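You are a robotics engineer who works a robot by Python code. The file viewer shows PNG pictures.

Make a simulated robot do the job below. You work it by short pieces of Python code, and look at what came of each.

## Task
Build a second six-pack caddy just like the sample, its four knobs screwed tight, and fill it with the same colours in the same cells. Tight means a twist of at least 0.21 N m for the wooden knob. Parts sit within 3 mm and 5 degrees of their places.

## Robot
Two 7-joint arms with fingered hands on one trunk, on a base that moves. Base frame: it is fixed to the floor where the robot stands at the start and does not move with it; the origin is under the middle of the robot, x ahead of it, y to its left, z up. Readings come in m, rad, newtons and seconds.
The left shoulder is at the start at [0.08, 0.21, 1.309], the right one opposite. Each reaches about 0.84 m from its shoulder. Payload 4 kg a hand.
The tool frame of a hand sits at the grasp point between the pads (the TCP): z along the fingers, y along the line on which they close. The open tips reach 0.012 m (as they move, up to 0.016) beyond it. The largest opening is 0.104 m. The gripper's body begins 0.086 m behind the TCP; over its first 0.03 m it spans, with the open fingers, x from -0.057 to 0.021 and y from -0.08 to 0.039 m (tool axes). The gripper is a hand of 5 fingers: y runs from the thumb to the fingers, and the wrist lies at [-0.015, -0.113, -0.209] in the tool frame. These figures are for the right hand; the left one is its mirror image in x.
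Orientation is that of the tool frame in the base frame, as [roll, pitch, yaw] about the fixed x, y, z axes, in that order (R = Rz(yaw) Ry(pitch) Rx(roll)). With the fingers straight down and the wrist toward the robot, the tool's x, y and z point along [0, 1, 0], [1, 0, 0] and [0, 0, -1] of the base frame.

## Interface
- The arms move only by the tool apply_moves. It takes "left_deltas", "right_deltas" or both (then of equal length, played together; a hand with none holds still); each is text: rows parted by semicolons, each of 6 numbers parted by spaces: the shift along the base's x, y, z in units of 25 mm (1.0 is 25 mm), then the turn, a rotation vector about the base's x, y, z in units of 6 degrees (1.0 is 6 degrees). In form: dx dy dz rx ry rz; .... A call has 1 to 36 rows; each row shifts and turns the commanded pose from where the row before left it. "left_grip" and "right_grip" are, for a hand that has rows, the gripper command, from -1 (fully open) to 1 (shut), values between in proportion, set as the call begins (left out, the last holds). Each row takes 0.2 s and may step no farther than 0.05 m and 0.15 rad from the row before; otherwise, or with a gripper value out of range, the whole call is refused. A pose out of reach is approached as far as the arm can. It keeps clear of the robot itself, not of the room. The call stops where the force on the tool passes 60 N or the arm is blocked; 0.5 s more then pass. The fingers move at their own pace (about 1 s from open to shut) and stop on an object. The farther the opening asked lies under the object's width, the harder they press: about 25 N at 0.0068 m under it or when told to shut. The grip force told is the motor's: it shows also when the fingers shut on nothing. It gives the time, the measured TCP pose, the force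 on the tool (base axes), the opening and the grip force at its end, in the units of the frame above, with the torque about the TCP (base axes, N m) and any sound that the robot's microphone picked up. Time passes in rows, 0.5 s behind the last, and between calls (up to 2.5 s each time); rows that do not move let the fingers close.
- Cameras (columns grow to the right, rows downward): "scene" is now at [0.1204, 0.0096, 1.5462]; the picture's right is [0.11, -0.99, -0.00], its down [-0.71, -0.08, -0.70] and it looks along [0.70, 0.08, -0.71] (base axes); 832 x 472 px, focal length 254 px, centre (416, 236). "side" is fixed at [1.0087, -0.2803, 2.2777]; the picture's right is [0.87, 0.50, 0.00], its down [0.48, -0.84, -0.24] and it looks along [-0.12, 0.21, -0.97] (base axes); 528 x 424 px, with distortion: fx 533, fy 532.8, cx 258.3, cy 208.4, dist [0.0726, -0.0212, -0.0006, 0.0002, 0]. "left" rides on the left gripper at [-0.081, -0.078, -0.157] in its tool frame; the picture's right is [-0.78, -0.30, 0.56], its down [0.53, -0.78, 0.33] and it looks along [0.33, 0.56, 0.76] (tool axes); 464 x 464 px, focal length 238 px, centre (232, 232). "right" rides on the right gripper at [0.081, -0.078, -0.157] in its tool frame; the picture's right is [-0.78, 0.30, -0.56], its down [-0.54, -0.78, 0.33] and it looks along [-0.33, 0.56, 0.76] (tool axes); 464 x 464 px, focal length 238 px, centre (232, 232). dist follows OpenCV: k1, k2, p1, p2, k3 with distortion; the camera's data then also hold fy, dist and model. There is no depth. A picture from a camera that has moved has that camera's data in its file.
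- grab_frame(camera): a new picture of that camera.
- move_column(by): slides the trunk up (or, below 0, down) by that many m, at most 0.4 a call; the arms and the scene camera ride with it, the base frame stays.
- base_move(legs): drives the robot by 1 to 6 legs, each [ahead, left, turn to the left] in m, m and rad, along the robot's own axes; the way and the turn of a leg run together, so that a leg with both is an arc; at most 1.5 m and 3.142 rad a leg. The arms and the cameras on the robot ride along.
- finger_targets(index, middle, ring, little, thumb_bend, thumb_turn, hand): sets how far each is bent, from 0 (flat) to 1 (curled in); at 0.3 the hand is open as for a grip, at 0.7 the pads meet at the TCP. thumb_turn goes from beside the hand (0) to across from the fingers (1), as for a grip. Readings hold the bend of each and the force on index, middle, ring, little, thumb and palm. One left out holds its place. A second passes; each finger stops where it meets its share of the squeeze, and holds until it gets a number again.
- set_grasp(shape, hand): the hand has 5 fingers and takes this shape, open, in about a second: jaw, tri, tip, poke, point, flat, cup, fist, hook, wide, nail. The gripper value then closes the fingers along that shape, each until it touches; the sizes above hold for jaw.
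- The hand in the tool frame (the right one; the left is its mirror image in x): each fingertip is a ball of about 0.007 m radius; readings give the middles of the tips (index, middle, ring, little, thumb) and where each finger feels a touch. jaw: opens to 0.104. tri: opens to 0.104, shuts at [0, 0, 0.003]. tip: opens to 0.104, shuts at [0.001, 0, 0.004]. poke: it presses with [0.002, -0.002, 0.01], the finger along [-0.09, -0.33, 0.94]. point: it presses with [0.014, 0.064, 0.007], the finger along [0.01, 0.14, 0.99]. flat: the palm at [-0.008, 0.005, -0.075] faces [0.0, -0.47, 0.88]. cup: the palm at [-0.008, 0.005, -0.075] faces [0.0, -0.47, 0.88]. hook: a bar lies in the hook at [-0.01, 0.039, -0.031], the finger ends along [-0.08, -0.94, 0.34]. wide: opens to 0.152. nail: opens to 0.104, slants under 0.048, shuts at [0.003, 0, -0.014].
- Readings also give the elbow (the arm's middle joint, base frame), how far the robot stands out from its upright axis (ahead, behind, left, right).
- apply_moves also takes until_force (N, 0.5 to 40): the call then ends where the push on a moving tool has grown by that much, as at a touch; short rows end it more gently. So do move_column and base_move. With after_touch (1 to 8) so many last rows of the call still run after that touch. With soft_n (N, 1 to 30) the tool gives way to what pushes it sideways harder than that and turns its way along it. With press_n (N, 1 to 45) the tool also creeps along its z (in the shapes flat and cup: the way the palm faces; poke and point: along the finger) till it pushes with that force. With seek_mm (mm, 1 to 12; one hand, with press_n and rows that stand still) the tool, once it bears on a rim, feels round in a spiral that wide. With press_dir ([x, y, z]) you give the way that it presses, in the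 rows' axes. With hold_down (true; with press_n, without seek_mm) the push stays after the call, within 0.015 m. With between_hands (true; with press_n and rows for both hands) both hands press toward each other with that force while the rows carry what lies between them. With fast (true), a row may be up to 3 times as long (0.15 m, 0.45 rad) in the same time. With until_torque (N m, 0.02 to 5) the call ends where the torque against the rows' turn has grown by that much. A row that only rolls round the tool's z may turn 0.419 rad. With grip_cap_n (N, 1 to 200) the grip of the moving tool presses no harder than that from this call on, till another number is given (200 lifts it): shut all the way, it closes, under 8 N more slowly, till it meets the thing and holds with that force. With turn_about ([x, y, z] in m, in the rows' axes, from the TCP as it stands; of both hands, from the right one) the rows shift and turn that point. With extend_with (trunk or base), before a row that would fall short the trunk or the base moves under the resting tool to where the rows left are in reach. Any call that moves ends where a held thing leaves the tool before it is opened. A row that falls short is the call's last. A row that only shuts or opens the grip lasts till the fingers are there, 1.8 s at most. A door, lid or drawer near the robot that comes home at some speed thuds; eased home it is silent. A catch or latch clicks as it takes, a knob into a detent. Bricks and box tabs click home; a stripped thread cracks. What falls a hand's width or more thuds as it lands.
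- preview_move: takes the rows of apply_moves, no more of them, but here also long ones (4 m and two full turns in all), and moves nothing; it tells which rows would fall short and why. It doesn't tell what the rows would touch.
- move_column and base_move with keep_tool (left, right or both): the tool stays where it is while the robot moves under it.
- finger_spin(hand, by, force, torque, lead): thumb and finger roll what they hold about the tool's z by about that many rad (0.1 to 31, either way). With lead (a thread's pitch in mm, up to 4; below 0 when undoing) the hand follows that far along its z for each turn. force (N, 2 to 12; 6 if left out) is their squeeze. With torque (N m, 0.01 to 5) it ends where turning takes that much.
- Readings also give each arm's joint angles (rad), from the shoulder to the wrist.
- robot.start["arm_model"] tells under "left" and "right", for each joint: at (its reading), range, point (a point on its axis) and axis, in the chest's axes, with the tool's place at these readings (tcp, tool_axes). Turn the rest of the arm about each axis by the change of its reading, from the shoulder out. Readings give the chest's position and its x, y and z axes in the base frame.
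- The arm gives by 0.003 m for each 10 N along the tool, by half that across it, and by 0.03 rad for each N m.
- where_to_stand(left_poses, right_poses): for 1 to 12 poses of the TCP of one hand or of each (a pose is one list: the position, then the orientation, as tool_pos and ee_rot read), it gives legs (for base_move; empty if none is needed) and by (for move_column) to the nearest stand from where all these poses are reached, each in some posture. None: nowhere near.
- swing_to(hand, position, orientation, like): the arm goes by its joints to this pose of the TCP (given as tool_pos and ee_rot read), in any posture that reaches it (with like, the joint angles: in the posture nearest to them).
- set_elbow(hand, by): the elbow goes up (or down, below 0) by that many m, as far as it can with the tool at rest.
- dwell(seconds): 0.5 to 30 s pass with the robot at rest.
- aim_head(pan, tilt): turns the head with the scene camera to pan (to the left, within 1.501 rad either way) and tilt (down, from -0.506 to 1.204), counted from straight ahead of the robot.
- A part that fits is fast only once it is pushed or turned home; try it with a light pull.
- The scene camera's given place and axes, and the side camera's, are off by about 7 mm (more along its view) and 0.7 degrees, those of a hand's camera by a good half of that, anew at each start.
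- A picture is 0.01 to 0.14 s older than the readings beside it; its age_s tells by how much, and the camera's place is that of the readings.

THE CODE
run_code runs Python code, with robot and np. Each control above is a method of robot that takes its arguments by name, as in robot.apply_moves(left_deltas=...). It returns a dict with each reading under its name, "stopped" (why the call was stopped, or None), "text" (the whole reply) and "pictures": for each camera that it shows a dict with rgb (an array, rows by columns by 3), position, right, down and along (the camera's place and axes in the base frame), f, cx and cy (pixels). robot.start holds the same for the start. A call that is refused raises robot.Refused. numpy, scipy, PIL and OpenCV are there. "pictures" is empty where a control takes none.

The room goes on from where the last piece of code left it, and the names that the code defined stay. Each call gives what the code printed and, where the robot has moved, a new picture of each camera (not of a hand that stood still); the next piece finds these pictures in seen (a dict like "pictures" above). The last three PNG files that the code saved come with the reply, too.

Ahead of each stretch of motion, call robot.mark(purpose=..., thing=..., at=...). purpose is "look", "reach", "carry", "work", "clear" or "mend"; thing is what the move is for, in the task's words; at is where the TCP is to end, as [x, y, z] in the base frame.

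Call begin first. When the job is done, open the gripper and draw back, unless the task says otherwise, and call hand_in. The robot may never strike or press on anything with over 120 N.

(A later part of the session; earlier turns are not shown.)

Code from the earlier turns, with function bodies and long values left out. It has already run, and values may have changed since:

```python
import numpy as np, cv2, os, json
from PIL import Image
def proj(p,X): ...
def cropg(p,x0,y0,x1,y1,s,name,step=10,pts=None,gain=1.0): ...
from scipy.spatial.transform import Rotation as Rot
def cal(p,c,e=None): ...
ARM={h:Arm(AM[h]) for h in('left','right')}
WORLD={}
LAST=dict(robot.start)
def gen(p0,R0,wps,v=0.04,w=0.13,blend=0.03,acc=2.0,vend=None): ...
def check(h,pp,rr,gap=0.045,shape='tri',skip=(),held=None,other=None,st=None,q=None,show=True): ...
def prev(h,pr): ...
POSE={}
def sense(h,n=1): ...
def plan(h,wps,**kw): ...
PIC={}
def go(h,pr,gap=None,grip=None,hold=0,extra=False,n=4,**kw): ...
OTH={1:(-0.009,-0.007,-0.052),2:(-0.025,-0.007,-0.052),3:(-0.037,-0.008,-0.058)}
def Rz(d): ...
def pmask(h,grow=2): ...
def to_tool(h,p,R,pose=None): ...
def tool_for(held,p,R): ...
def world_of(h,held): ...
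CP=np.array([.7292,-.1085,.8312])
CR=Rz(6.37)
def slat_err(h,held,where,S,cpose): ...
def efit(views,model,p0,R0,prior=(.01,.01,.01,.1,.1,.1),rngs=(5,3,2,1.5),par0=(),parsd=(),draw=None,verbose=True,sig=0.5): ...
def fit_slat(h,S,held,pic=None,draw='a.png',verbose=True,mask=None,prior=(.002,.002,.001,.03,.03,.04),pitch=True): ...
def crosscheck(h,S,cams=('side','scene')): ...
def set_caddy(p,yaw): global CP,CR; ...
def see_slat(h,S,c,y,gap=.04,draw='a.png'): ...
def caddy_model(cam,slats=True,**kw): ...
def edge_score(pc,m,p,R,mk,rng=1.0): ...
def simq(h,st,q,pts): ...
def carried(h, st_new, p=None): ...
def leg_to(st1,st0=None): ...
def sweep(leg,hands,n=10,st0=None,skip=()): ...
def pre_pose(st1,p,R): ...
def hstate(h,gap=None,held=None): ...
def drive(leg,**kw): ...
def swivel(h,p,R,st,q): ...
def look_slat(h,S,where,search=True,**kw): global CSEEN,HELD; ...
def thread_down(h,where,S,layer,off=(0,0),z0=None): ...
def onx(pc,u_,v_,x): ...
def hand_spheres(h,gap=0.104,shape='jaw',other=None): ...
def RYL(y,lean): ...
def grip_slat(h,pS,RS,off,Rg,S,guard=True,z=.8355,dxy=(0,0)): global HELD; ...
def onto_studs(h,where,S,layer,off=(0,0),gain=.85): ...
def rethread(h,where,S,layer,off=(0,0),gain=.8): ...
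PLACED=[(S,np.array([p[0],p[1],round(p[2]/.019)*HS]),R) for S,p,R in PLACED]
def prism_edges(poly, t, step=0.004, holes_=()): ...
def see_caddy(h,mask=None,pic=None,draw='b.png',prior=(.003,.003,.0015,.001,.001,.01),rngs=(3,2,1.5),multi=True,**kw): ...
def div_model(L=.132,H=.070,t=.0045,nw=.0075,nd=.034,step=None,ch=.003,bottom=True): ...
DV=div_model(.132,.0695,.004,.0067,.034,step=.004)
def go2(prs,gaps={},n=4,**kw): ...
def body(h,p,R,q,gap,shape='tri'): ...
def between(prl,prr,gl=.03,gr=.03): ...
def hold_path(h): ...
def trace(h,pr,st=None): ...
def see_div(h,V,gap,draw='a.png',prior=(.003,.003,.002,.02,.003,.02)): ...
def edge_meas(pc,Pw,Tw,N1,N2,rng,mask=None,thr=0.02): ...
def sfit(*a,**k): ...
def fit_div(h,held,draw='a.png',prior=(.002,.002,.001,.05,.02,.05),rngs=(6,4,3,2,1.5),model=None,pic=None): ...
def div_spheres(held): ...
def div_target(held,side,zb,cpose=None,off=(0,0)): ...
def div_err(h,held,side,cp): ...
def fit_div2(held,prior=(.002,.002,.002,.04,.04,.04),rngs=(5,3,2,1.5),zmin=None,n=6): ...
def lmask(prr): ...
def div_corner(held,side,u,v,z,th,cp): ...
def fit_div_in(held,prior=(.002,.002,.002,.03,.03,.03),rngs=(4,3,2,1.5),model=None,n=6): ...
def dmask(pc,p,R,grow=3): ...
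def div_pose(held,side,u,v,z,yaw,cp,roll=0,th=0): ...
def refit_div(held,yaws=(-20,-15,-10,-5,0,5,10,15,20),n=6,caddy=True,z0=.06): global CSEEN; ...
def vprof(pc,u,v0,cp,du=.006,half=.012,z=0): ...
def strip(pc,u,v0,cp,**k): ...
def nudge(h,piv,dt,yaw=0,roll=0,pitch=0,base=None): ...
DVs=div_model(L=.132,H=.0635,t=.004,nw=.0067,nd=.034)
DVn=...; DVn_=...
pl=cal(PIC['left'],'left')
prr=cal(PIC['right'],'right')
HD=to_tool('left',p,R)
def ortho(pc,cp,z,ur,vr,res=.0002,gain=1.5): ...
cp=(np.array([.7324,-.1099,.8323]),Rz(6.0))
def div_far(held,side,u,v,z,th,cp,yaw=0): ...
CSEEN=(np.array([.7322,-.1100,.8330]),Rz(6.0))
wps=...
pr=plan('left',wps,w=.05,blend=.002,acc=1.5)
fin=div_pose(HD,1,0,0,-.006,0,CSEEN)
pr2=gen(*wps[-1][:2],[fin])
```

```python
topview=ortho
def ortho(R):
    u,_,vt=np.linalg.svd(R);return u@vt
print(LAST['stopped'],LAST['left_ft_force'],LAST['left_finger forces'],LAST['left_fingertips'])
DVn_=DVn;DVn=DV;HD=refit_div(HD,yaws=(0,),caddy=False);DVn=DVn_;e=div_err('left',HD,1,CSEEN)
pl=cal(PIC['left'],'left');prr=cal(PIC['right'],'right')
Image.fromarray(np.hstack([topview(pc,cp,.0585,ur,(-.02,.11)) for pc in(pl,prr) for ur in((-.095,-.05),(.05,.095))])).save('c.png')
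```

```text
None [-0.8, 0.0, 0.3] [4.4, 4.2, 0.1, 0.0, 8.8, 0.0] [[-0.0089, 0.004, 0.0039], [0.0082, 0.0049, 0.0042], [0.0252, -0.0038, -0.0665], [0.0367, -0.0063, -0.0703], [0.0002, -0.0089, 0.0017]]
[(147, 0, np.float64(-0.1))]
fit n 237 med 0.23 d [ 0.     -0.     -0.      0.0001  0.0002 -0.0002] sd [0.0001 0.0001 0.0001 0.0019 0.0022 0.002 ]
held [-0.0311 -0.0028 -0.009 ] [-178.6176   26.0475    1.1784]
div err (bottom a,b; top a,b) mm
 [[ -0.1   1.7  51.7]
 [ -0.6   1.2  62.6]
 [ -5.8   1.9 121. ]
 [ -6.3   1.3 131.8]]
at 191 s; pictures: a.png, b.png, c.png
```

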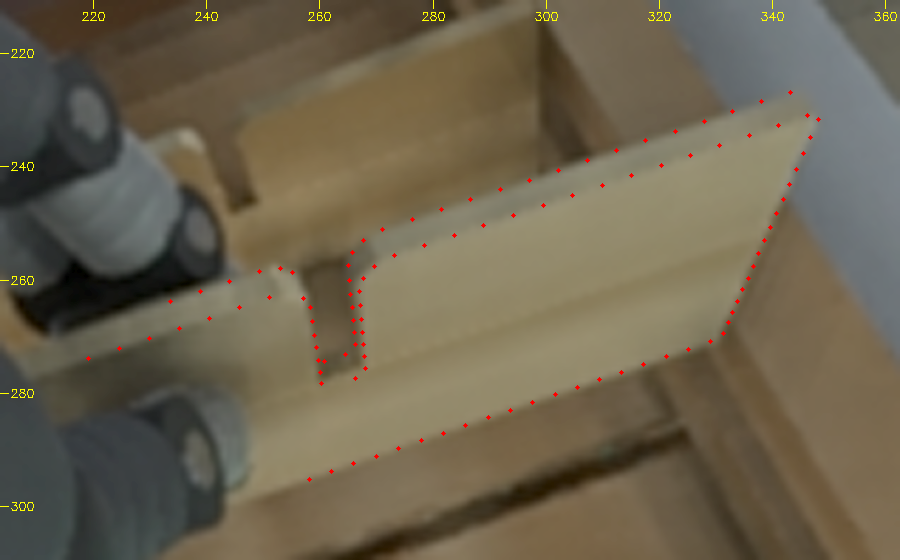

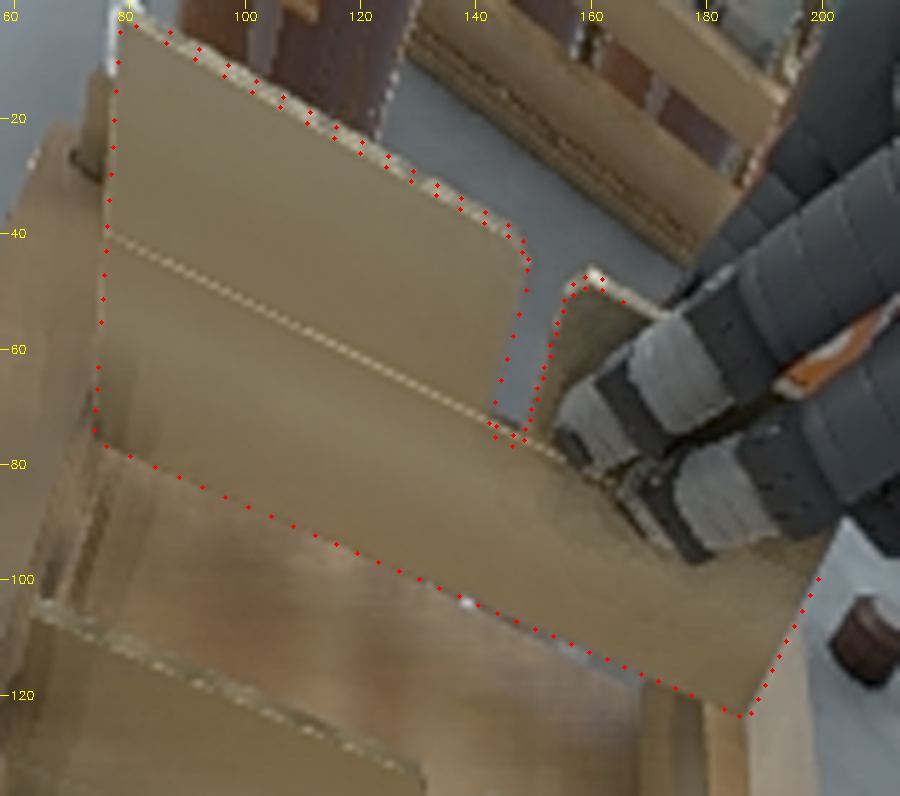

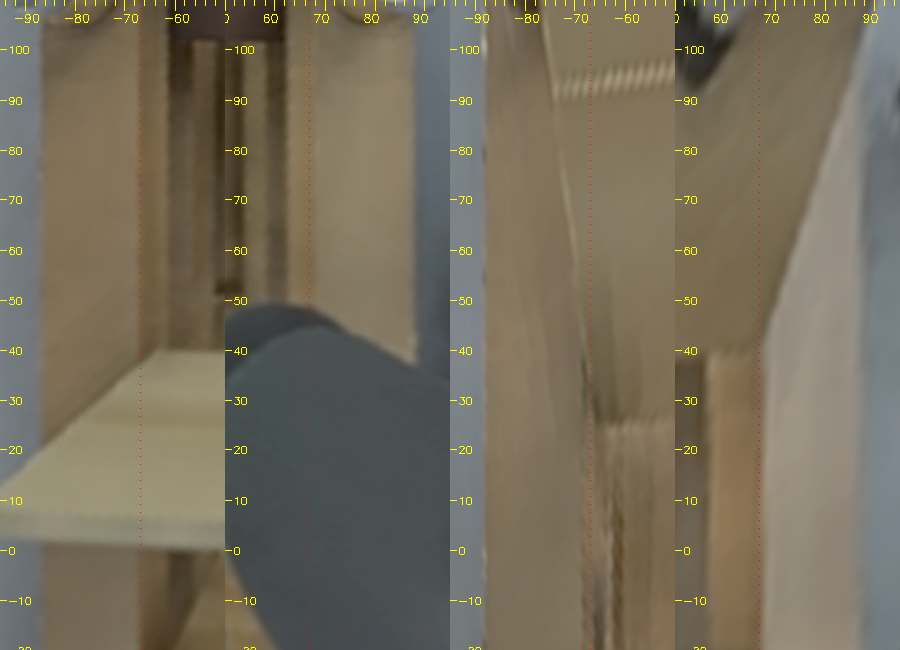

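```python
robot.mark(purpose='carry',thing='second divider',at=[0.7515,-0.0768,0.902])
wps=[(*div_far(HD,1,-.0006,0,.054,-2.2,CSEEN),.002),(*div_far(HD,1,-.0001,0,.024,-1.0,CSEEN),.004)]
pr=plan('left',wps,w=.015,blend=.001,acc=1)
r=go('left',pr,until_force=2.5,extra=True)
HD=refit_div(HD,yaws=(0,),caddy=False);e=div_err('left',HD,1,CSEEN)
pl=cal(PIC['left'],'left');prr=cal(PIC['right'],'right')
Image.fromarray(np.hstack([topview(pc,cp,.0195,ur,(-.02,.11)) for pc in(pl,prr) for ur in((-.085,-.04),(.04,.085))])).save('c.png')
```

```text
t 193.9 stop None left [ 0.7529 -0.077   0.9033] yaw -82.93 z [-0.4199 -0.0682 -0.905 ] F [0.6, -0.6, -0.2] T [0.01, 0.0, -0.01] gap 0.0 gf 9.6
  q [-0.248, 0.447, -0.284, 0.958, 0.916, -1.375, -0.983] elbow [0.5699, 0.1906, 1.12] chest [0.3864, 0.0004, 1.3997] ff [4.2, 4.2, 0.0, 0.0, 8.3, 0.1] tips [[-0.009, 0.0049, 0.0037], [0.0082, 0.0049, 0.0042], [0.0252, -0.0038, -0.0665], [0.0367, -0.0063, -0.0703], [0.0002, -0.0089, 0.0017]]
  cam-pose [ 0.7511 -0.0784  0.9034] yaw -82.94 err mm [-0.8 -1.9 -0.6] rot [-0.0007  0.0021  0.0002]
[(134, 0, np.float64(0.9))]
fit n 206 med 0.16 d [ 0.      0.0001  0.0002 -0.0009 -0.0034  0.0015] sd [0.0001 0.0001 0.0001 0.0019 0.0029 0.0023]
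held [-0.0313 -0.0012 -0.0091] [-176.918    26.1387    0.2607]
div err (bottom a,b; top a,b) mm
 [[-1.2 -1.9 21.4]
 [-1.2  0.  23.6]
 [-2.3 -4.4 90.8]
 [-2.4 -2.5 93. ]]
at 194 s; pictures: scene, left, side, a.png, b.png, c.png
```

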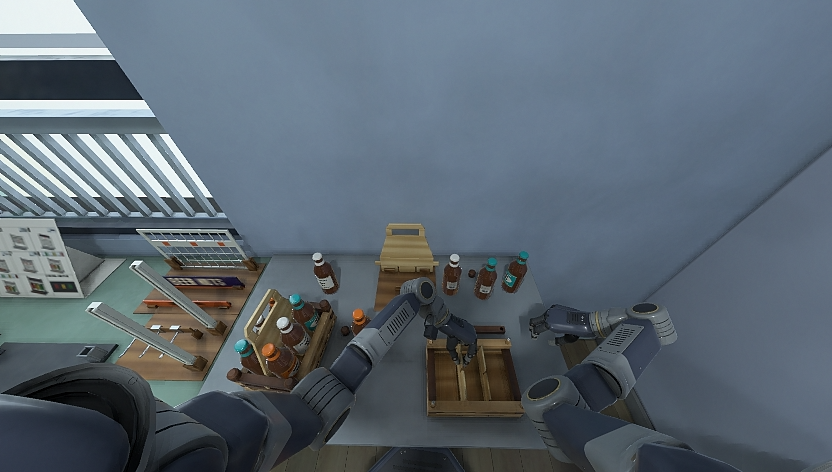

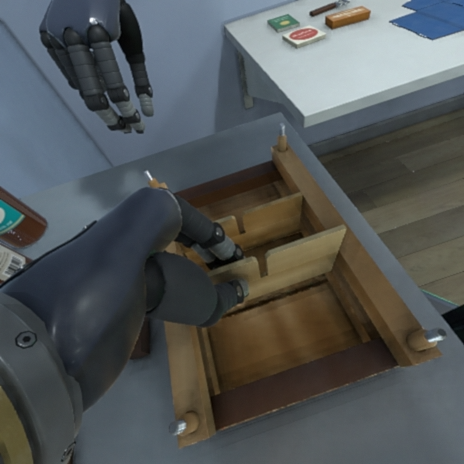

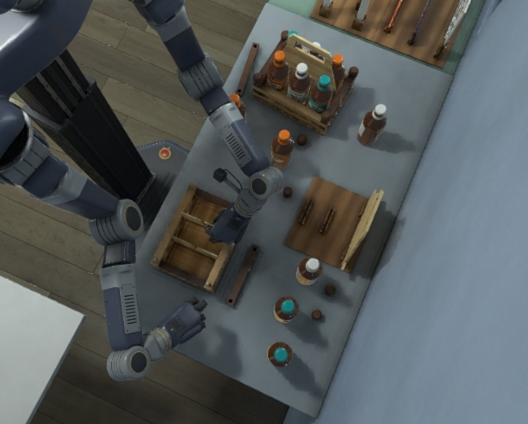

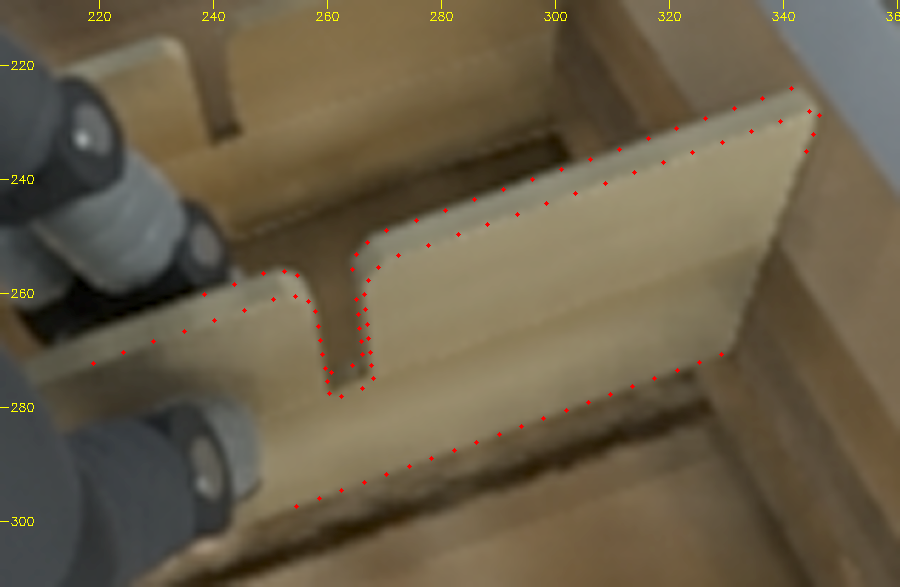

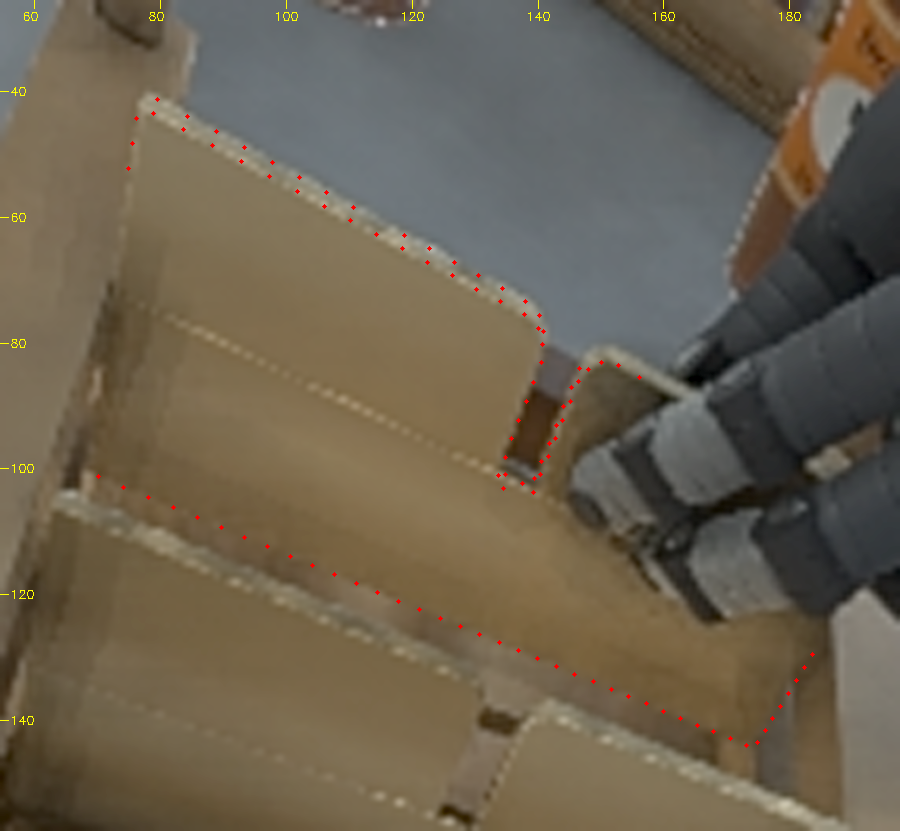

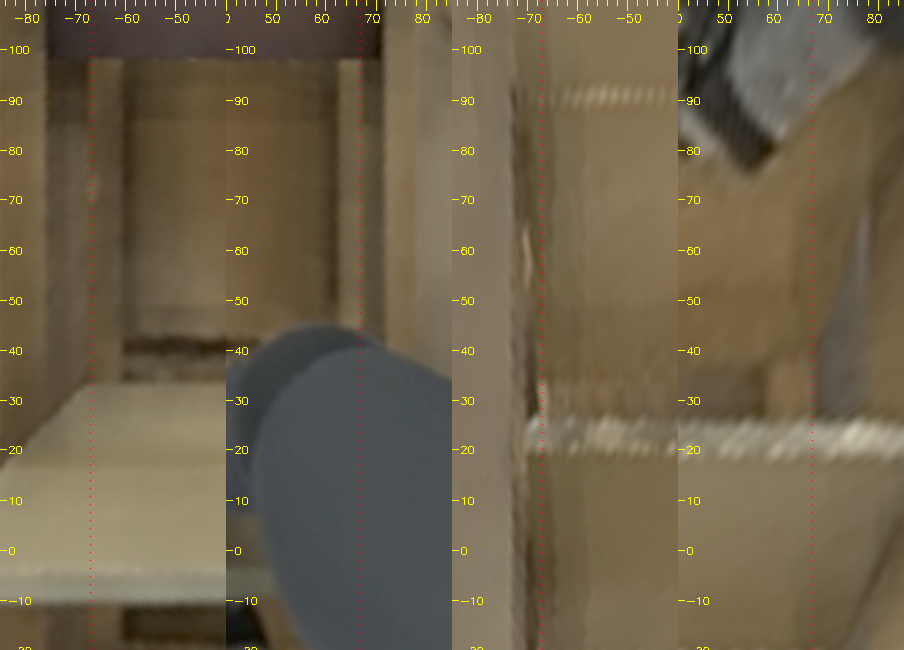

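```python
robot.mark(purpose='carry',thing='second divider',at=[0.7525,-0.0765,0.884])
wps=[(*div_far(HD,1,.0003,0,.0235,-1.2,CSEEN),.001),(*div_far(HD,1,.0002,0,.0195,-1.0,CSEEN),.0015),(*div_far(HD,1,0,0,.015,-.3,CSEEN),.002),(*div_far(HD,1,0,0,.004,0,CSEEN),.003)]
pr=plan('left',wps,w=.012,blend=.001,acc=1)
r=go('left',pr,until_force=2,extra=True)
HD=refit_div(HD,yaws=(0,),caddy=False);e=div_err('left',HD,1,CSEEN)
pl=cal(PIC['left'],'left');prr=cal(PIC['right'],'right')
for u in(-.045,-.02,.01,.03): print(u,np.round(strip(pl,u,.034,cp),2))
```

```text
t 197.0 stop None left [ 0.7526 -0.0738  0.8843] yaw -83.70 z [-0.4358 -0.0955 -0.895 ] F [-0.5, 0.0, -0.6] T [-0.05, -0.01, -0.02] gap 0.0 gf 10.0
  q [-0.246, 0.468, -0.267, 0.843, 0.967, -1.351, -1.087] elbow [0.5761, 0.19, 1.1231] chest [0.3863, 0.0004, 1.3997] ff [4.2, 4.3, 0.0, 0.1, 8.4, 0.1] tips [[-0.009, 0.0049, 0.0037], [0.0082, 0.0049, 0.0042], [0.0252, -0.0038, -0.0665], [0.0367, -0.0063, -0.0703], [0.0002, -0.0089, 0.0017]]
  cam-pose [ 0.7535 -0.0753  0.8859] yaw -83.66 err mm [0.7 0.6 1.2] rot [0.     0.0021 0.0017]
[(103, 0, np.float64(1.2))]
fit n 179 med 0.26 d [-0.0001 -0.0001 -0.      0.0005 -0.0024  0.0002] sd [0.0001 0.0001 0.0001 0.0021 0.0031 0.0027]
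held [-0.0345  0.0009 -0.0114] [-174.4796   28.3456   -0.7475]
div err (bottom a,b; top a,b) mm
 [[ 1.4  0.8  6.6]
 [ 1.3  3.4 11.3]
 [-1.  -2.7 76. ]
 [-1.1 -0.2 80.7]]
-0.045 [ 0.2   2.   20.26  0.38]
-0.02 [ 0.2   2.   25.36  0.38]
0.01 [ 0.4   2.2  18.24  0.38]
0.03 [ 0.6   2.2  27.67  0.38]
at 197 s; pictures: scene, left, side, a.png, b.png
```

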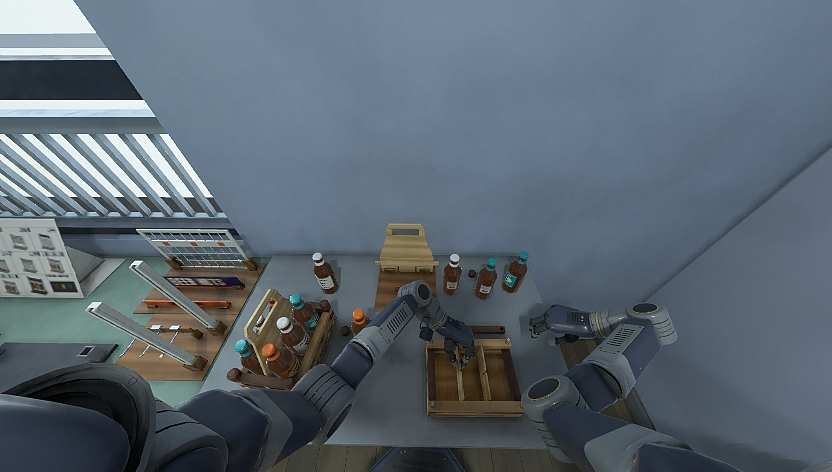

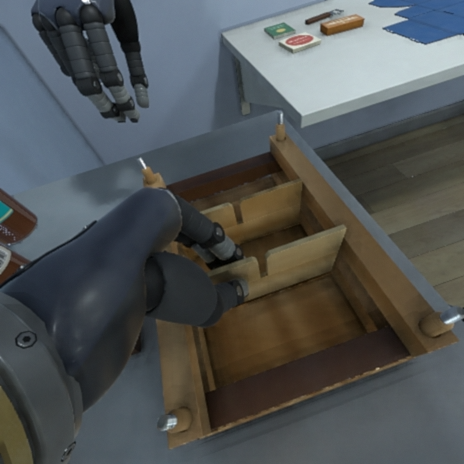

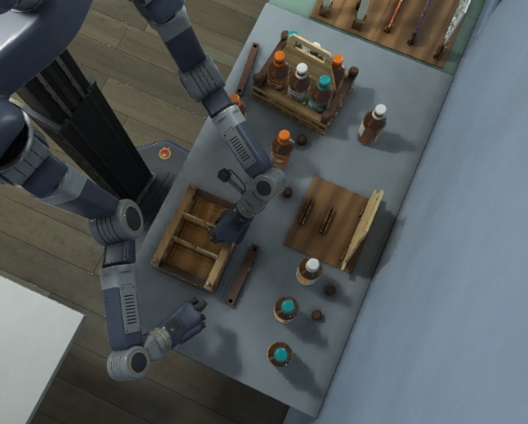

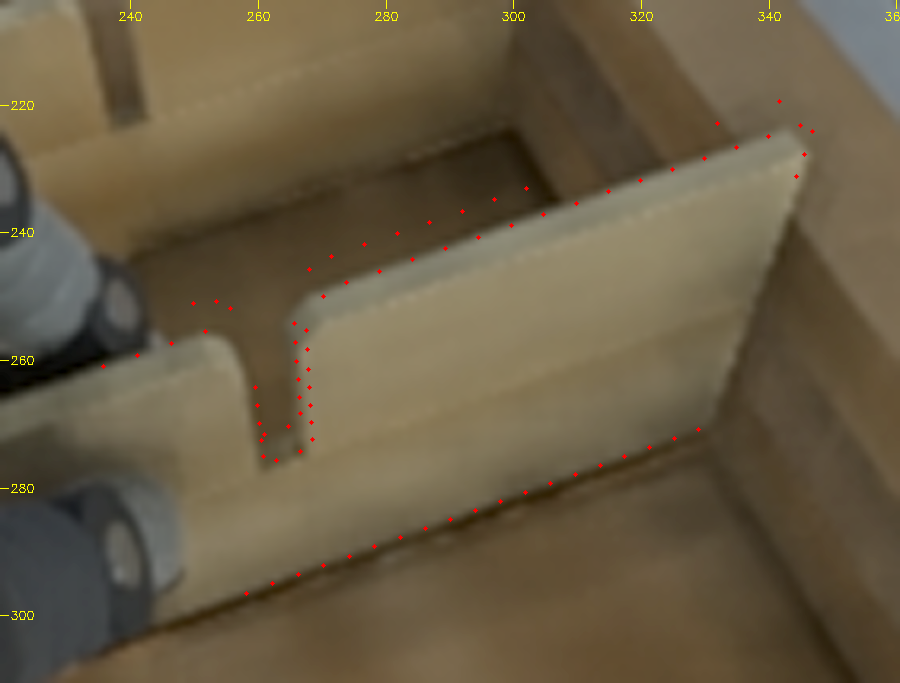

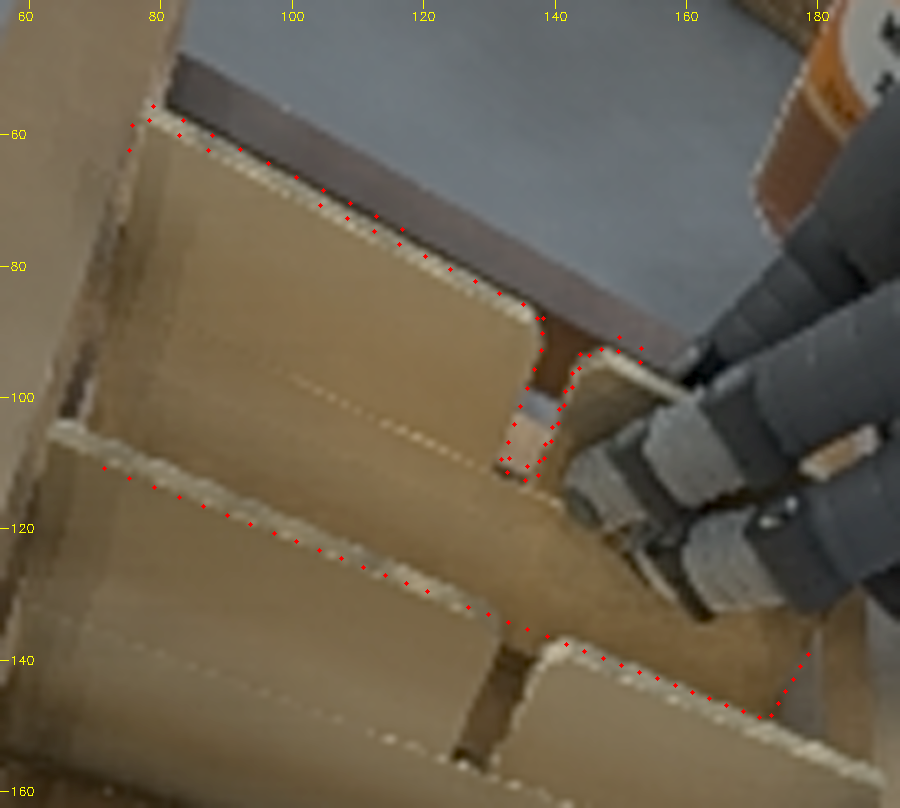

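```python
HDp=(np.array([-0.0313,-0.0014,-0.0091]),Rot.from_euler('xyz',[-177.1,26.1,0.3],degrees=True).as_matrix())
e=div_err('left',HDp,1,CSEEN)
p,R,_=efit([(pl,pmask('left',3))],DV,*world_of('left',HDp),prior=(.001,.001,.0005,.02,.01,.02),rngs=(2,1.5),draw=['a.png'])
HD=to_tool('left',p,R);print(HD[0],Rot.from_matrix(HD[1]).as_euler('xyz',True));e=div_err('left',HD,1,CSEEN)
for u in(-.045,0,.03):
    vs,I=vprof(pl,u,.034,cp,half=.006);print(u,np.round(I[::3]).astype(int))
print(np.round(vs[::3]*1e3,1))
CS2=see_caddy('left',z0=.06,mask=dmask(pl,p,R),draw='c.png')
```

```text
div err (bottom a,b; top a,b) mm
 [[ 0.6  0.3  5.4]
 [ 0.6  0.5  5.1]
 [ 0.8  0.6 74.9]
 [ 0.8  0.7 74.6]]
fit n 113 med 0.10 d [ 0.0001 -0.0003 -0.0002  0.0046 -0.0041  0.0028] sd [0.0001 0.0002 0.0004 0.0022 0.0037 0.0026]
[-0.0312 -0.0011 -0.0089] [-176.91     26.3458    0.133 ]
div err (bottom a,b; top a,b) mm
 [[ 0.9  0.2  5. ]
 [ 0.9  0.7  5.2]
 [ 0.8  0.1 74.5]
 [ 0.8  0.6 74.7]]
-0.045 [72 71 69 67 64 62 60 59 58 54 43 28 20 25 35 38 37 37 39 43]
0 [81 79 77 74 72 69 67 66 64 61 49 33 23 25 34 38 37 37 40 44]
0.03 [37 36 36 36 35 35 34 34 34 34 33 30 28 33 46 54 57 57 57 57]
[-6.  -5.4 -4.8 -4.2 -3.6 -3.  -2.4 -1.8 -1.2 -0.6 -0.   0.6  1.2  1.8  2.4  3.   3.6  4.2  4.8  5.4]
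[(172, [0.6, -0.5, 1.1]), (172, [0.6, -0.5, 1.0]), (171, [0.6, -0.5, 1.1]), (171, [0.6, -0.5, 1.1]), (171, [0.6, -0.5, 1.1])]
caddy [ 0.7328 -0.1104  0.8334] [ 0.0664 -0.0045  6.032 ] score 172
at 197 s; pictures: a.png, c.png
```

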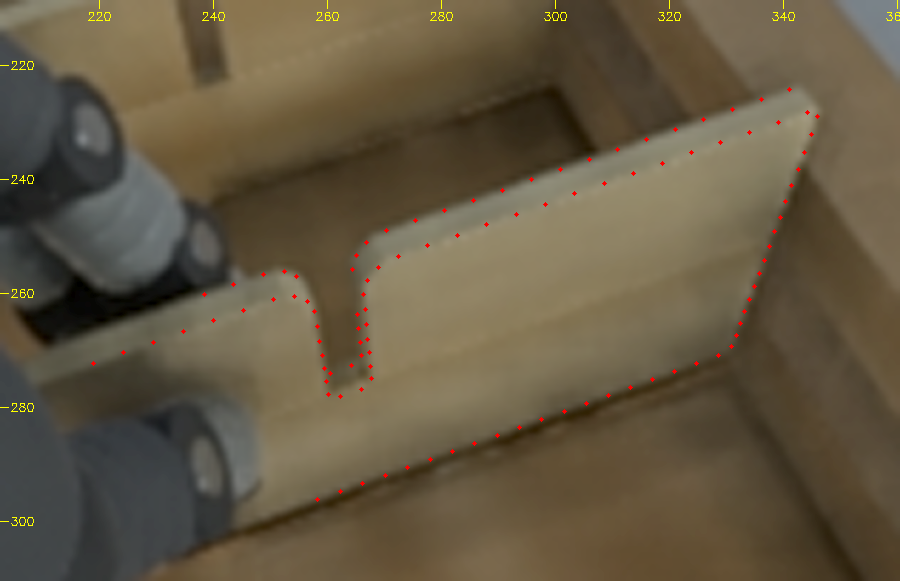

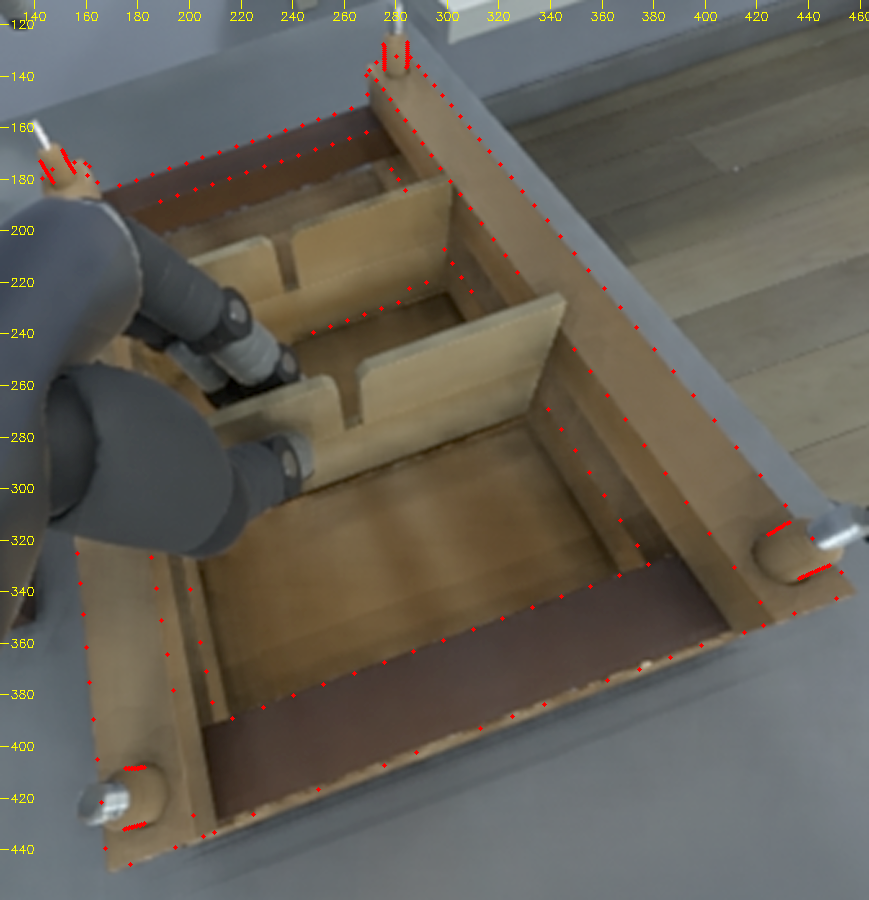

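```python
pd,Rd=world_of('left',HD);piv=pd+Rd@[0,0,-.0695]
robot.mark(purpose='carry',thing='second divider',at=[0.7535,-0.0765,0.8745])
a=nudge('left',piv,[-.0002,-.0010,-.003],yaw=-.15);c=(a[0]-[0,0,.0105],a[1])
pr=plan('left',[(*a,.0015),(*c,.0015)],w=.008,blend=.001,acc=1)
r=go('left',pr,until_force=4,extra=True)
pl=cal(PIC['left'],'left')
p,R,_=efit([(pl,pmask('left',3))],[x[DV[0][:,2]>-.06] for x in DV],*world_of('left',HD),prior=(.001,.001,.001,.03,.02,.02),rngs=(3,2,1.5),draw=['a.png'])
HD=to_tool('left',p,R);print(HD[0],Rot.from_matrix(HD[1]).as_euler('xyz',True));e=div_err('left',HD,1,CSEEN)
PIC['right']=sense('right',6);cropg(PIC['right'],40,40,220,190,5,'b.png',10,gain=1.5)
```

```text
t 199.2 stop stopped in row 8 (left hand): the force on the tool changed by as much as was asked; the commanded pose now lies on the row's line, as far along as the tool got left [ 0.7532 -0.0768  0.8789] yaw -83.66 z [-0.4329 -0.0972 -0.8962] F [0.1, 0.3, 0.3] T [0.0, -0.04, 0.0] gap 0.0 gf 9.8
  q [-0.255, 0.476, -0.264, 0.812, 0.974, -1.33, -1.108] elbow [0.5777, 0.1879, 1.122] chest [0.3864, 0.0004, 1.3997] ff [4.3, 4.5, 0.3, 0.1, 8.9, 0.1] tips [[-0.009, 0.0049, 0.0037], [0.0082, 0.0049, 0.0042], [0.0252, -0.0038, -0.0665], [0.0367, -0.0063, -0.0703], [0.001, -0.008, 0.002]]
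  cam-pose [ 0.7524 -0.0777  0.8783] yaw -83.83 err mm [-1.  -1.3  6. ] rot [-0.0018 -0.0002 -0.0003]
fit n 93 med 0.13 d [-0.0001 -0.0008 -0.0005  0.0049  0.0028 -0.0154] sd [0.0002 0.0004 0.0006 0.009  0.0073 0.0043]
[-0.031  -0.0004 -0.0084] [-176.2016   26.1336    1.102 ]
div err (bottom a,b; top a,b) mm
 [[-0.7 -1.2 -2.9]
 [-0.7 -3.1 -3.1]
 [-0.6 -1.5 66.6]
 [-0.6 -3.4 66.4]]
at 199 s; pictures: scene, left, side, a.png, b.png
```

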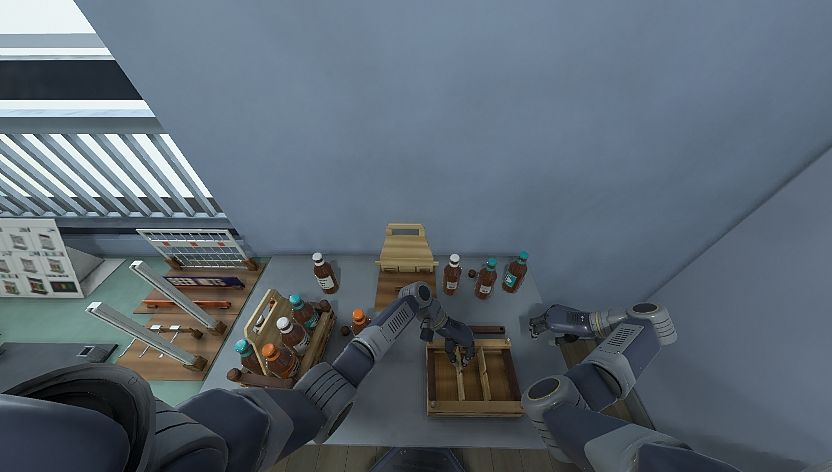

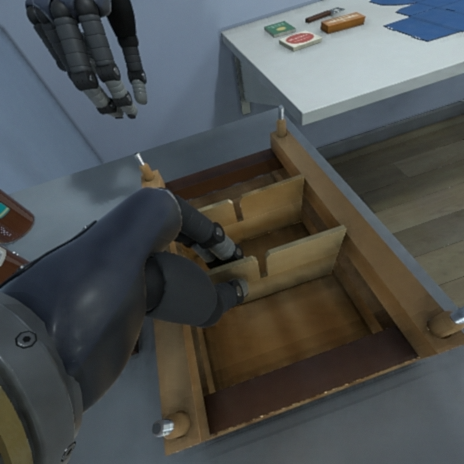

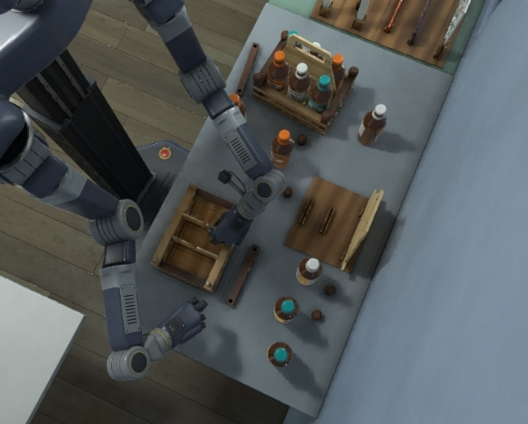

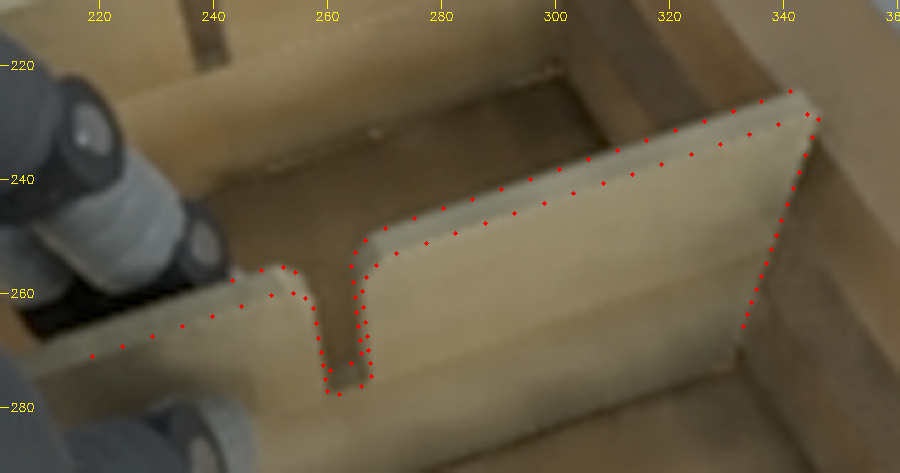

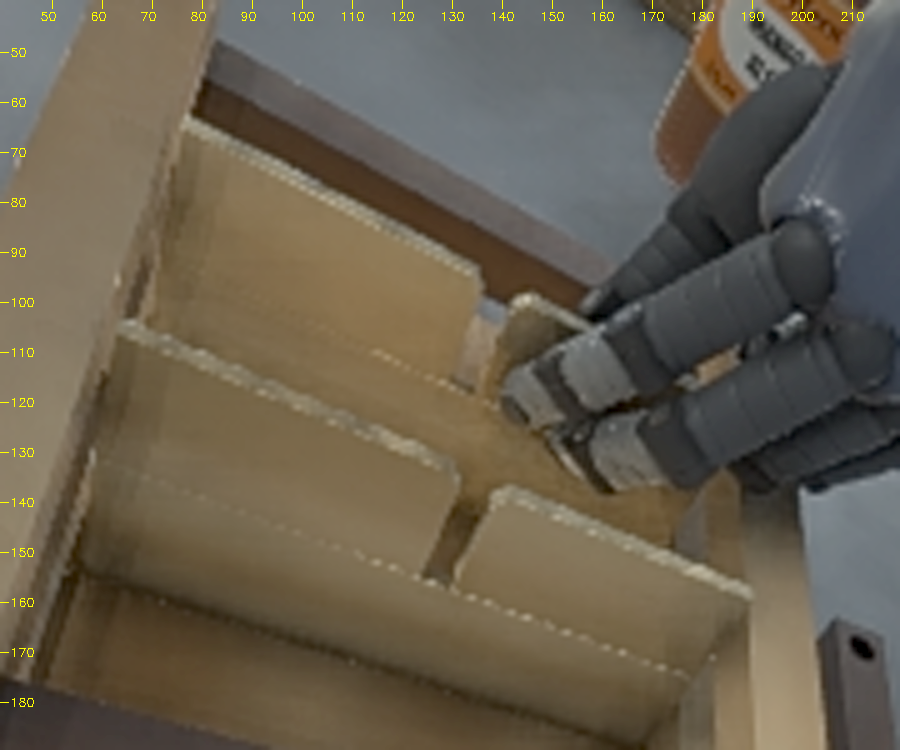

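```python
robot.mark(purpose='work',thing='second divider',at=[0.7525,-0.077,0.8745])
p,R=POSE['left'];a=nudge('left',p+R@[0,0,.003],[0,.0008,-.0055],pitch=-5)
pr=plan('left',[(*a,.0012)],w=.02,blend=.001,acc=1)
r=go('left',pr,until_force=8,extra=True)
PIC['right']=sense('right',6);prr=cal(PIC['right'],'right');pl=cal(PIC['left'],'left')
DVt=[x[DVs[0][:,2]>-.036] for x in DVs]
for side in(-1,1):
    p,R,_=efit([(prr,lmask(prr)),(pl,pmask('left',3))],DVt,CP+CR@[0,side*.034,.064],CR,prior=(.002,.002,.002,.02,.02,.02),rngs=(3,2,1.5),draw=['a.png','b.png']);print(side,CR.T@(p-CP),Rot.from_matrix(CR.T@R).as_euler('xyz',True))
```

```text
t 200.8 stop None left [ 0.754  -0.0759  0.875 ] yaw -83.89 z [-0.3586 -0.0877 -0.9294] F [-0.8, 0.4, 4.4] T [0.03, -0.01, 0.01] gap 0.0 gf 10.2
  q [-0.25, 0.422, -0.278, 0.901, 0.929, -1.281, -1.112] elbow [0.5614, 0.1928, 1.1165] chest [0.3849, 0.0006, 1.3981] ff [4.9, 4.3, 0.0, 0.1, 9.4, 0.0] tips [[-0.009, 0.0049, 0.0037], [0.0082, 0.0049, 0.0042], [0.0252, -0.0038, -0.0665], [0.0367, -0.0063, -0.0703], [0.001, -0.008, 0.002]]
  cam-pose [ 0.7537 -0.0766  0.8743] yaw -83.81 err mm [1.6 0.3 1.4] rot [0.0013 0.0013 0.0048]
fit n 171 med 0.25 d [ 0.0006  0.001   0.0007  0.0556  0.0005 -0.003 ] sd [0.0001 0.0001 0.0001 0.0068 0.0029 0.0035]
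-1 [ 0.0006 -0.033   0.0647] [ 3.184   0.0352 -0.1738]
fit n 172 med 0.22 d [ 0.0012 -0.0011  0.0011 -0.0136  0.0006  0.0001] sd [0.0001 0.0001 0.0001 0.0051 0.0037 0.0031]
1 [0.0012 0.0329 0.0651] [-0.7782  0.0342  0.0061]
at 201 s; pictures: scene, left, side, a.png, b.png
```

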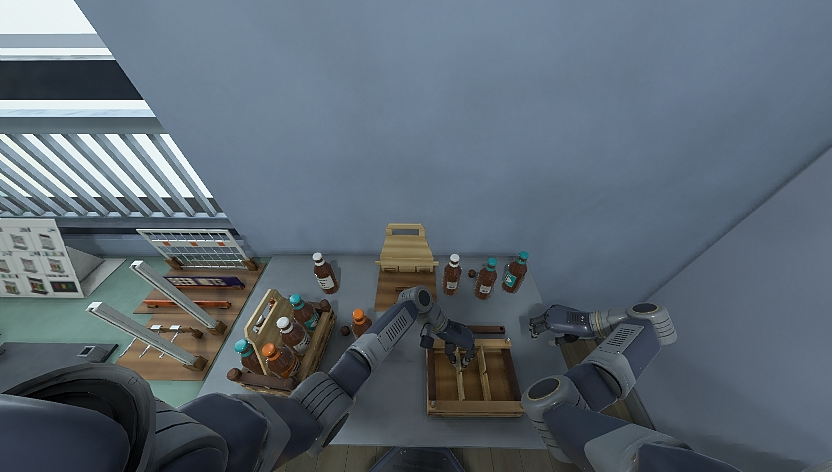

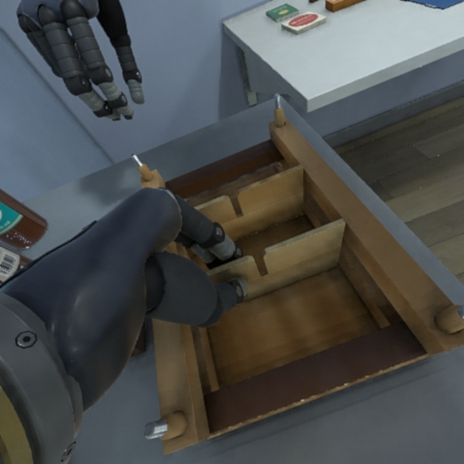

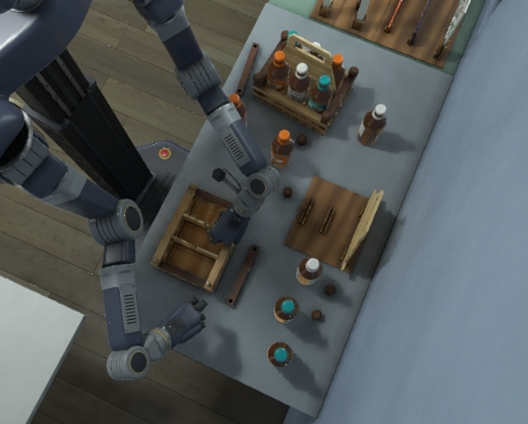

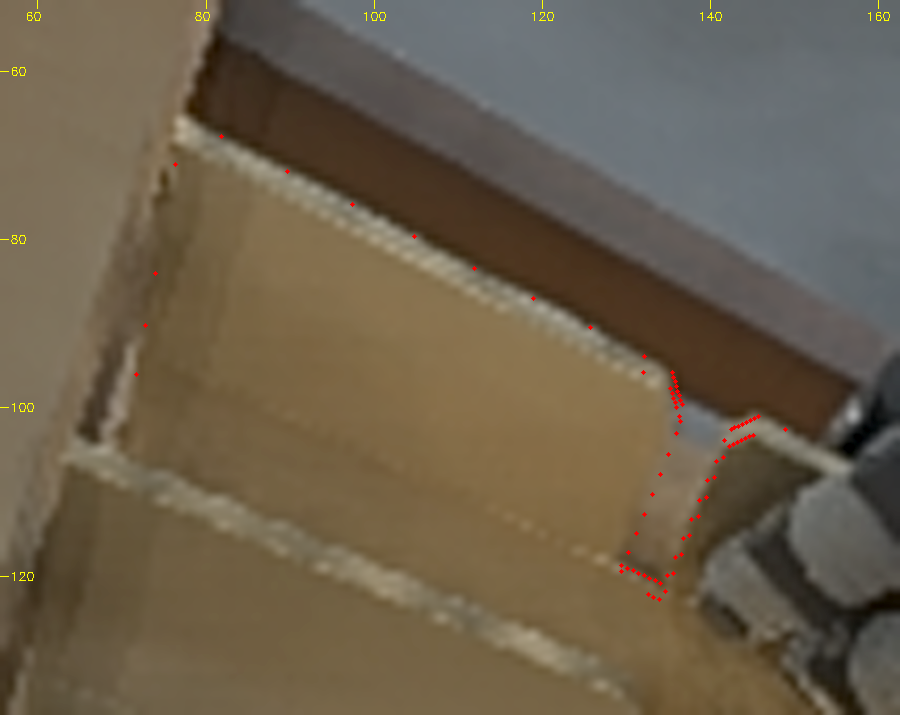

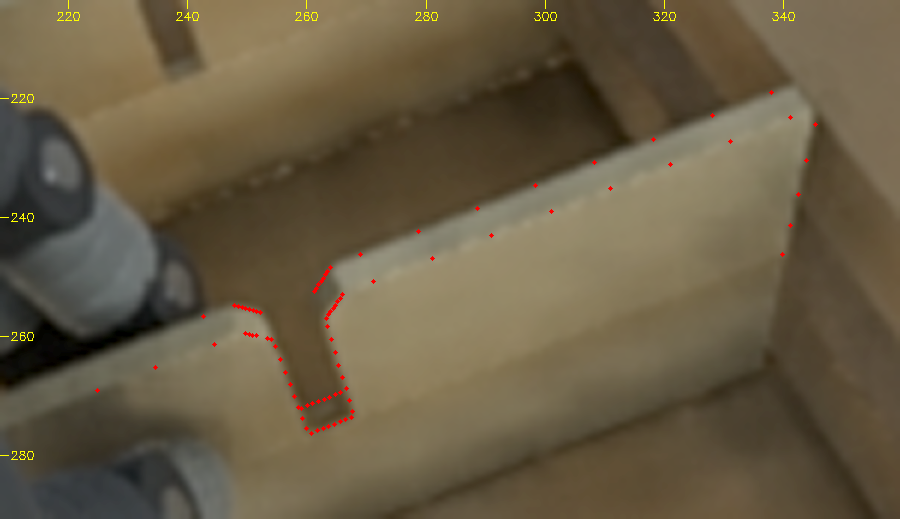

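```python
WORLD['d2']=('box',CP+CR@[0,.034,.029],np.radians(6),np.array([.066,.002,.0345]))
for k in range(6):
    w=WORLD['sl%d'%k];WORLD['sl%d'%k]=(w[0],np.array(w[1])+[.004,-.0014,0],w[2]+.009,w[3])
for j,(S,p_,R_) in enumerate(PLACED): print(S,p_)
q0=np.array(LAST['left_joint angles']);print(ARM['left'].rng)
for st in ([.385,0,0.006,1.40],[.385,0,0.006,1.46],[.33,0,0.006,1.46],[.30,0,0.006,1.46]):
    print(st)
    simq('left',st,q0,[(np.array([.754,-.076,.95]),-84),(np.array([.93,.05,1.12]),-30),(np.array([1.09,.119,1.10]),6),(np.array([1.09,.119,1.066]),6),(np.array([1.09,.119,1.12]),6),(np.array([.9,0,1.17]),6),(np.array([.732,-.11,1.17]),6),(np.array([.732,-.11,1.072]),6)])
```

```text
0.22 [-0.0769  0.      0.0195]
0.22 [0.0769 0.     0.0195]
0.1538 [0.    0.11  0.039]
0.1538 [ 0.    -0.11   0.039]
0.22 [-0.0769  0.      0.0585]
0.22 [0.0769 0.     0.0585]
[[-1.8675  1.8675]
 [-1.1519  2.1642]
 [-2.5656  2.5656]
 [ 0.0349  2.5656]
 [-2.8623  2.8623]
 [-2.0071  2.0071]
 [-3.002   3.002 ]]
[0.385, 0, 0.006, 1.4]
  -> [0.93 0.05 1.12] -30 err 0.000 marg 0.47 [-0.12  0.61 -0.17  1.57  0.24 -1.54 -0.17] (0.071, 'O1', 'elbow')
  -> [1.09 0.12 1.1 ] 6 err 0.000 marg 0.47 [-0.13  0.97 -0.11  0.85 -0.1  -1.2   0.33] (0.082, 'O1', 'elbow')
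  -> [1.09 0.12 1.07] 6 err 0.000 marg 0.76 [-0.13  0.94 -0.12  0.8  -0.11 -1.12  0.34] (0.15, 'O1', 'elbow')
  -> [1.09 0.12 1.12] 6 err 0.000 marg 0.75 [-0.13  1.   -0.11  0.87 -0.1  -1.25  0.32] (0.15, 'O1', 'elbow')
  -> [0.9  0.   1.17] 6 err 0.000 marg 0.20 [-0.41  0.72 -0.23  1.61 -0.26 -1.81  0.59] (0.112, 'O1', 'elbow')
  -> [ 0.73 -0.11  1.17] 6 err 0.015 marg 0.02 [-1.19  0.64  0.09  1.75 -0.73 -1.99  0.76] (0.111, 'O1', 'elbow')
  -> [ 0.73 -0.11  1.07] 6 err 0.002 marg 0.02 [-1.23  0.42  0.14  1.67 -0.66 -1.75  0.96] (0.139, 'O1', 'elbow')
[0.385, 0, 0.006, 1.46]
  -> [0.93 0.05 1.12] -30 err 0.000 marg 0.64 [-0.12  0.5  -0.16  1.5   0.22 -1.36 -0.21] (0.126, 'O1', 'elbow')
  -> [1.09 0.12 1.1 ] 6 err 0.000 marg 0.64 [-0.14  0.91 -0.09  0.75 -0.14 -1.05  0.35] (0.129, 'O1', 'elbow')
  -> [1.09 0.12 1.07] 6 err 0.000 marg 0.63 [-0.14  0.9  -0.09  0.66 -0.15 -0.95  0.37] (0.152, 'wall', 'wrist')
  -> [1.09 0.12 1.12] 6 err 0.000 marg 0.63 [-0.14  0.93 -0.09  0.79 -0.13 -1.1   0.34] (0.152, 'wall', 'wrist')
  -> [0.9  0.   1.17] 6 err 0.000 marg 0.36 [-0.43  0.58 -0.2   1.58 -0.3  -1.64  0.62] (0.146, 'O1', 'elbow')
  -> [ 0.73 -0.11  1.17] 6 err 0.000 marg 0.06 [-0.83  0.52 -0.38  1.71 -0.47 -1.95  1.05] (0.145, 'O1', 'elbow')
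  -> [ 0.73 -0.11  1.07] 6 err 0.000 marg 0.06 [-0.81  0.34 -0.39  1.57 -0.49 -1.67  1.19] (0.144, 'O1', 'elbow')
[0.33, 0, 0.006, 1.46]
  -> [0.93 0.05 1.12] -30 err 0.000 marg 0.73 [-0.11  0.66 -0.16  1.25  0.26 -1.28 -0.25] (0.145, 'O1', 'fore')
  -> [1.09 0.12 1.1 ] 6 err 0.000 marg 0.09 [-0.15  1.25 -0.13  0.12 -0.1  -0.76  0.38] (0.151, 'wall', 'wrist')
  -> [1.09 0.12 1.07] 6 err 0.163 marg 0.02 [-0.17  1.33 -0.15  0.05 -0.12 -0.57  0.43] (0.145, 'wall', 'wrist')
  -> [1.09 0.12 1.12] 6 err 0.089 marg 0.02 [-0.15  1.23 -0.13  0.23 -0.1  -0.84  0.37] (0.149, 'wall', 'wrist')
  -> [0.9  0.   1.17] 6 err 0.000 marg 0.19 [-0.36  0.71 -0.22  1.36 -0.24 -1.54  0.61] (0.152, 'wall', 'wrist')
  -> [ 0.73 -0.11  1.17] 6 err 0.000 marg 0.16 [-0.72  0.59 -0.37  1.6  -0.4  -1.85  0.99] (0.169, 'O1', 'elbow')
  -> [ 0.73 -0.11  1.07] 6 err 0.000 marg 0.16 [-0.71  0.43 -0.39  1.45 -0.43 -1.58  1.12] (0.169, 'O1', 'elbow')
[0.3, 0, 0.006, 1.46]
  -> [0.93 0.05 1.12] -30 err 0.000 marg 0.78 [-0.11  0.75 -0.17  1.1   0.29 -1.22 -0.27] (0.153, 'O1', 'fore')
  -> [1.09 0.12 1.1 ] 6 err 0.282 marg 0.02 [-0.16  1.37 -0.19  0.05 -0.04 -0.68  0.38] (0.166, 'wall', 'wrist')
  -> [1.09 0.12 1.07] 6 err 0.341 marg 0.02 [-0.19  1.46 -0.2   0.05 -0.05 -0.48  0.41] (0.166, 'wall', 'wrist')
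  -> [1.09 0.12 1.12] 6 err 0.310 marg 0.02 [-0.17  1.43 -0.19  0.05 -0.03 -0.68  0.37] (0.165, 'wall', 'wrist')
  -> [0.9  0.   1.17] 6 err 0.291 marg 0.02 [-0.31  0.8  -0.29  1.23 -0.17 -1.48  0.63] (0.165, 'wall', 'wrist')
  -> [ 0.73 -0.11  1.17] 6 err 0.000 marg 0.20 [-0.63  0.65 -0.42  1.52 -0.33 -1.8   0.99] (0.183, 'O1', 'elbow')
  -> [ 0.73 -0.11  1.07] 6 err 0.000 marg 0.20 [-0.62  0.49 -0.45  1.38 -0.37 -1.54  1.1 ] (0.181, 'O1', 'elbow')
at 201 s; pictures: none, as the robot has not moved
```

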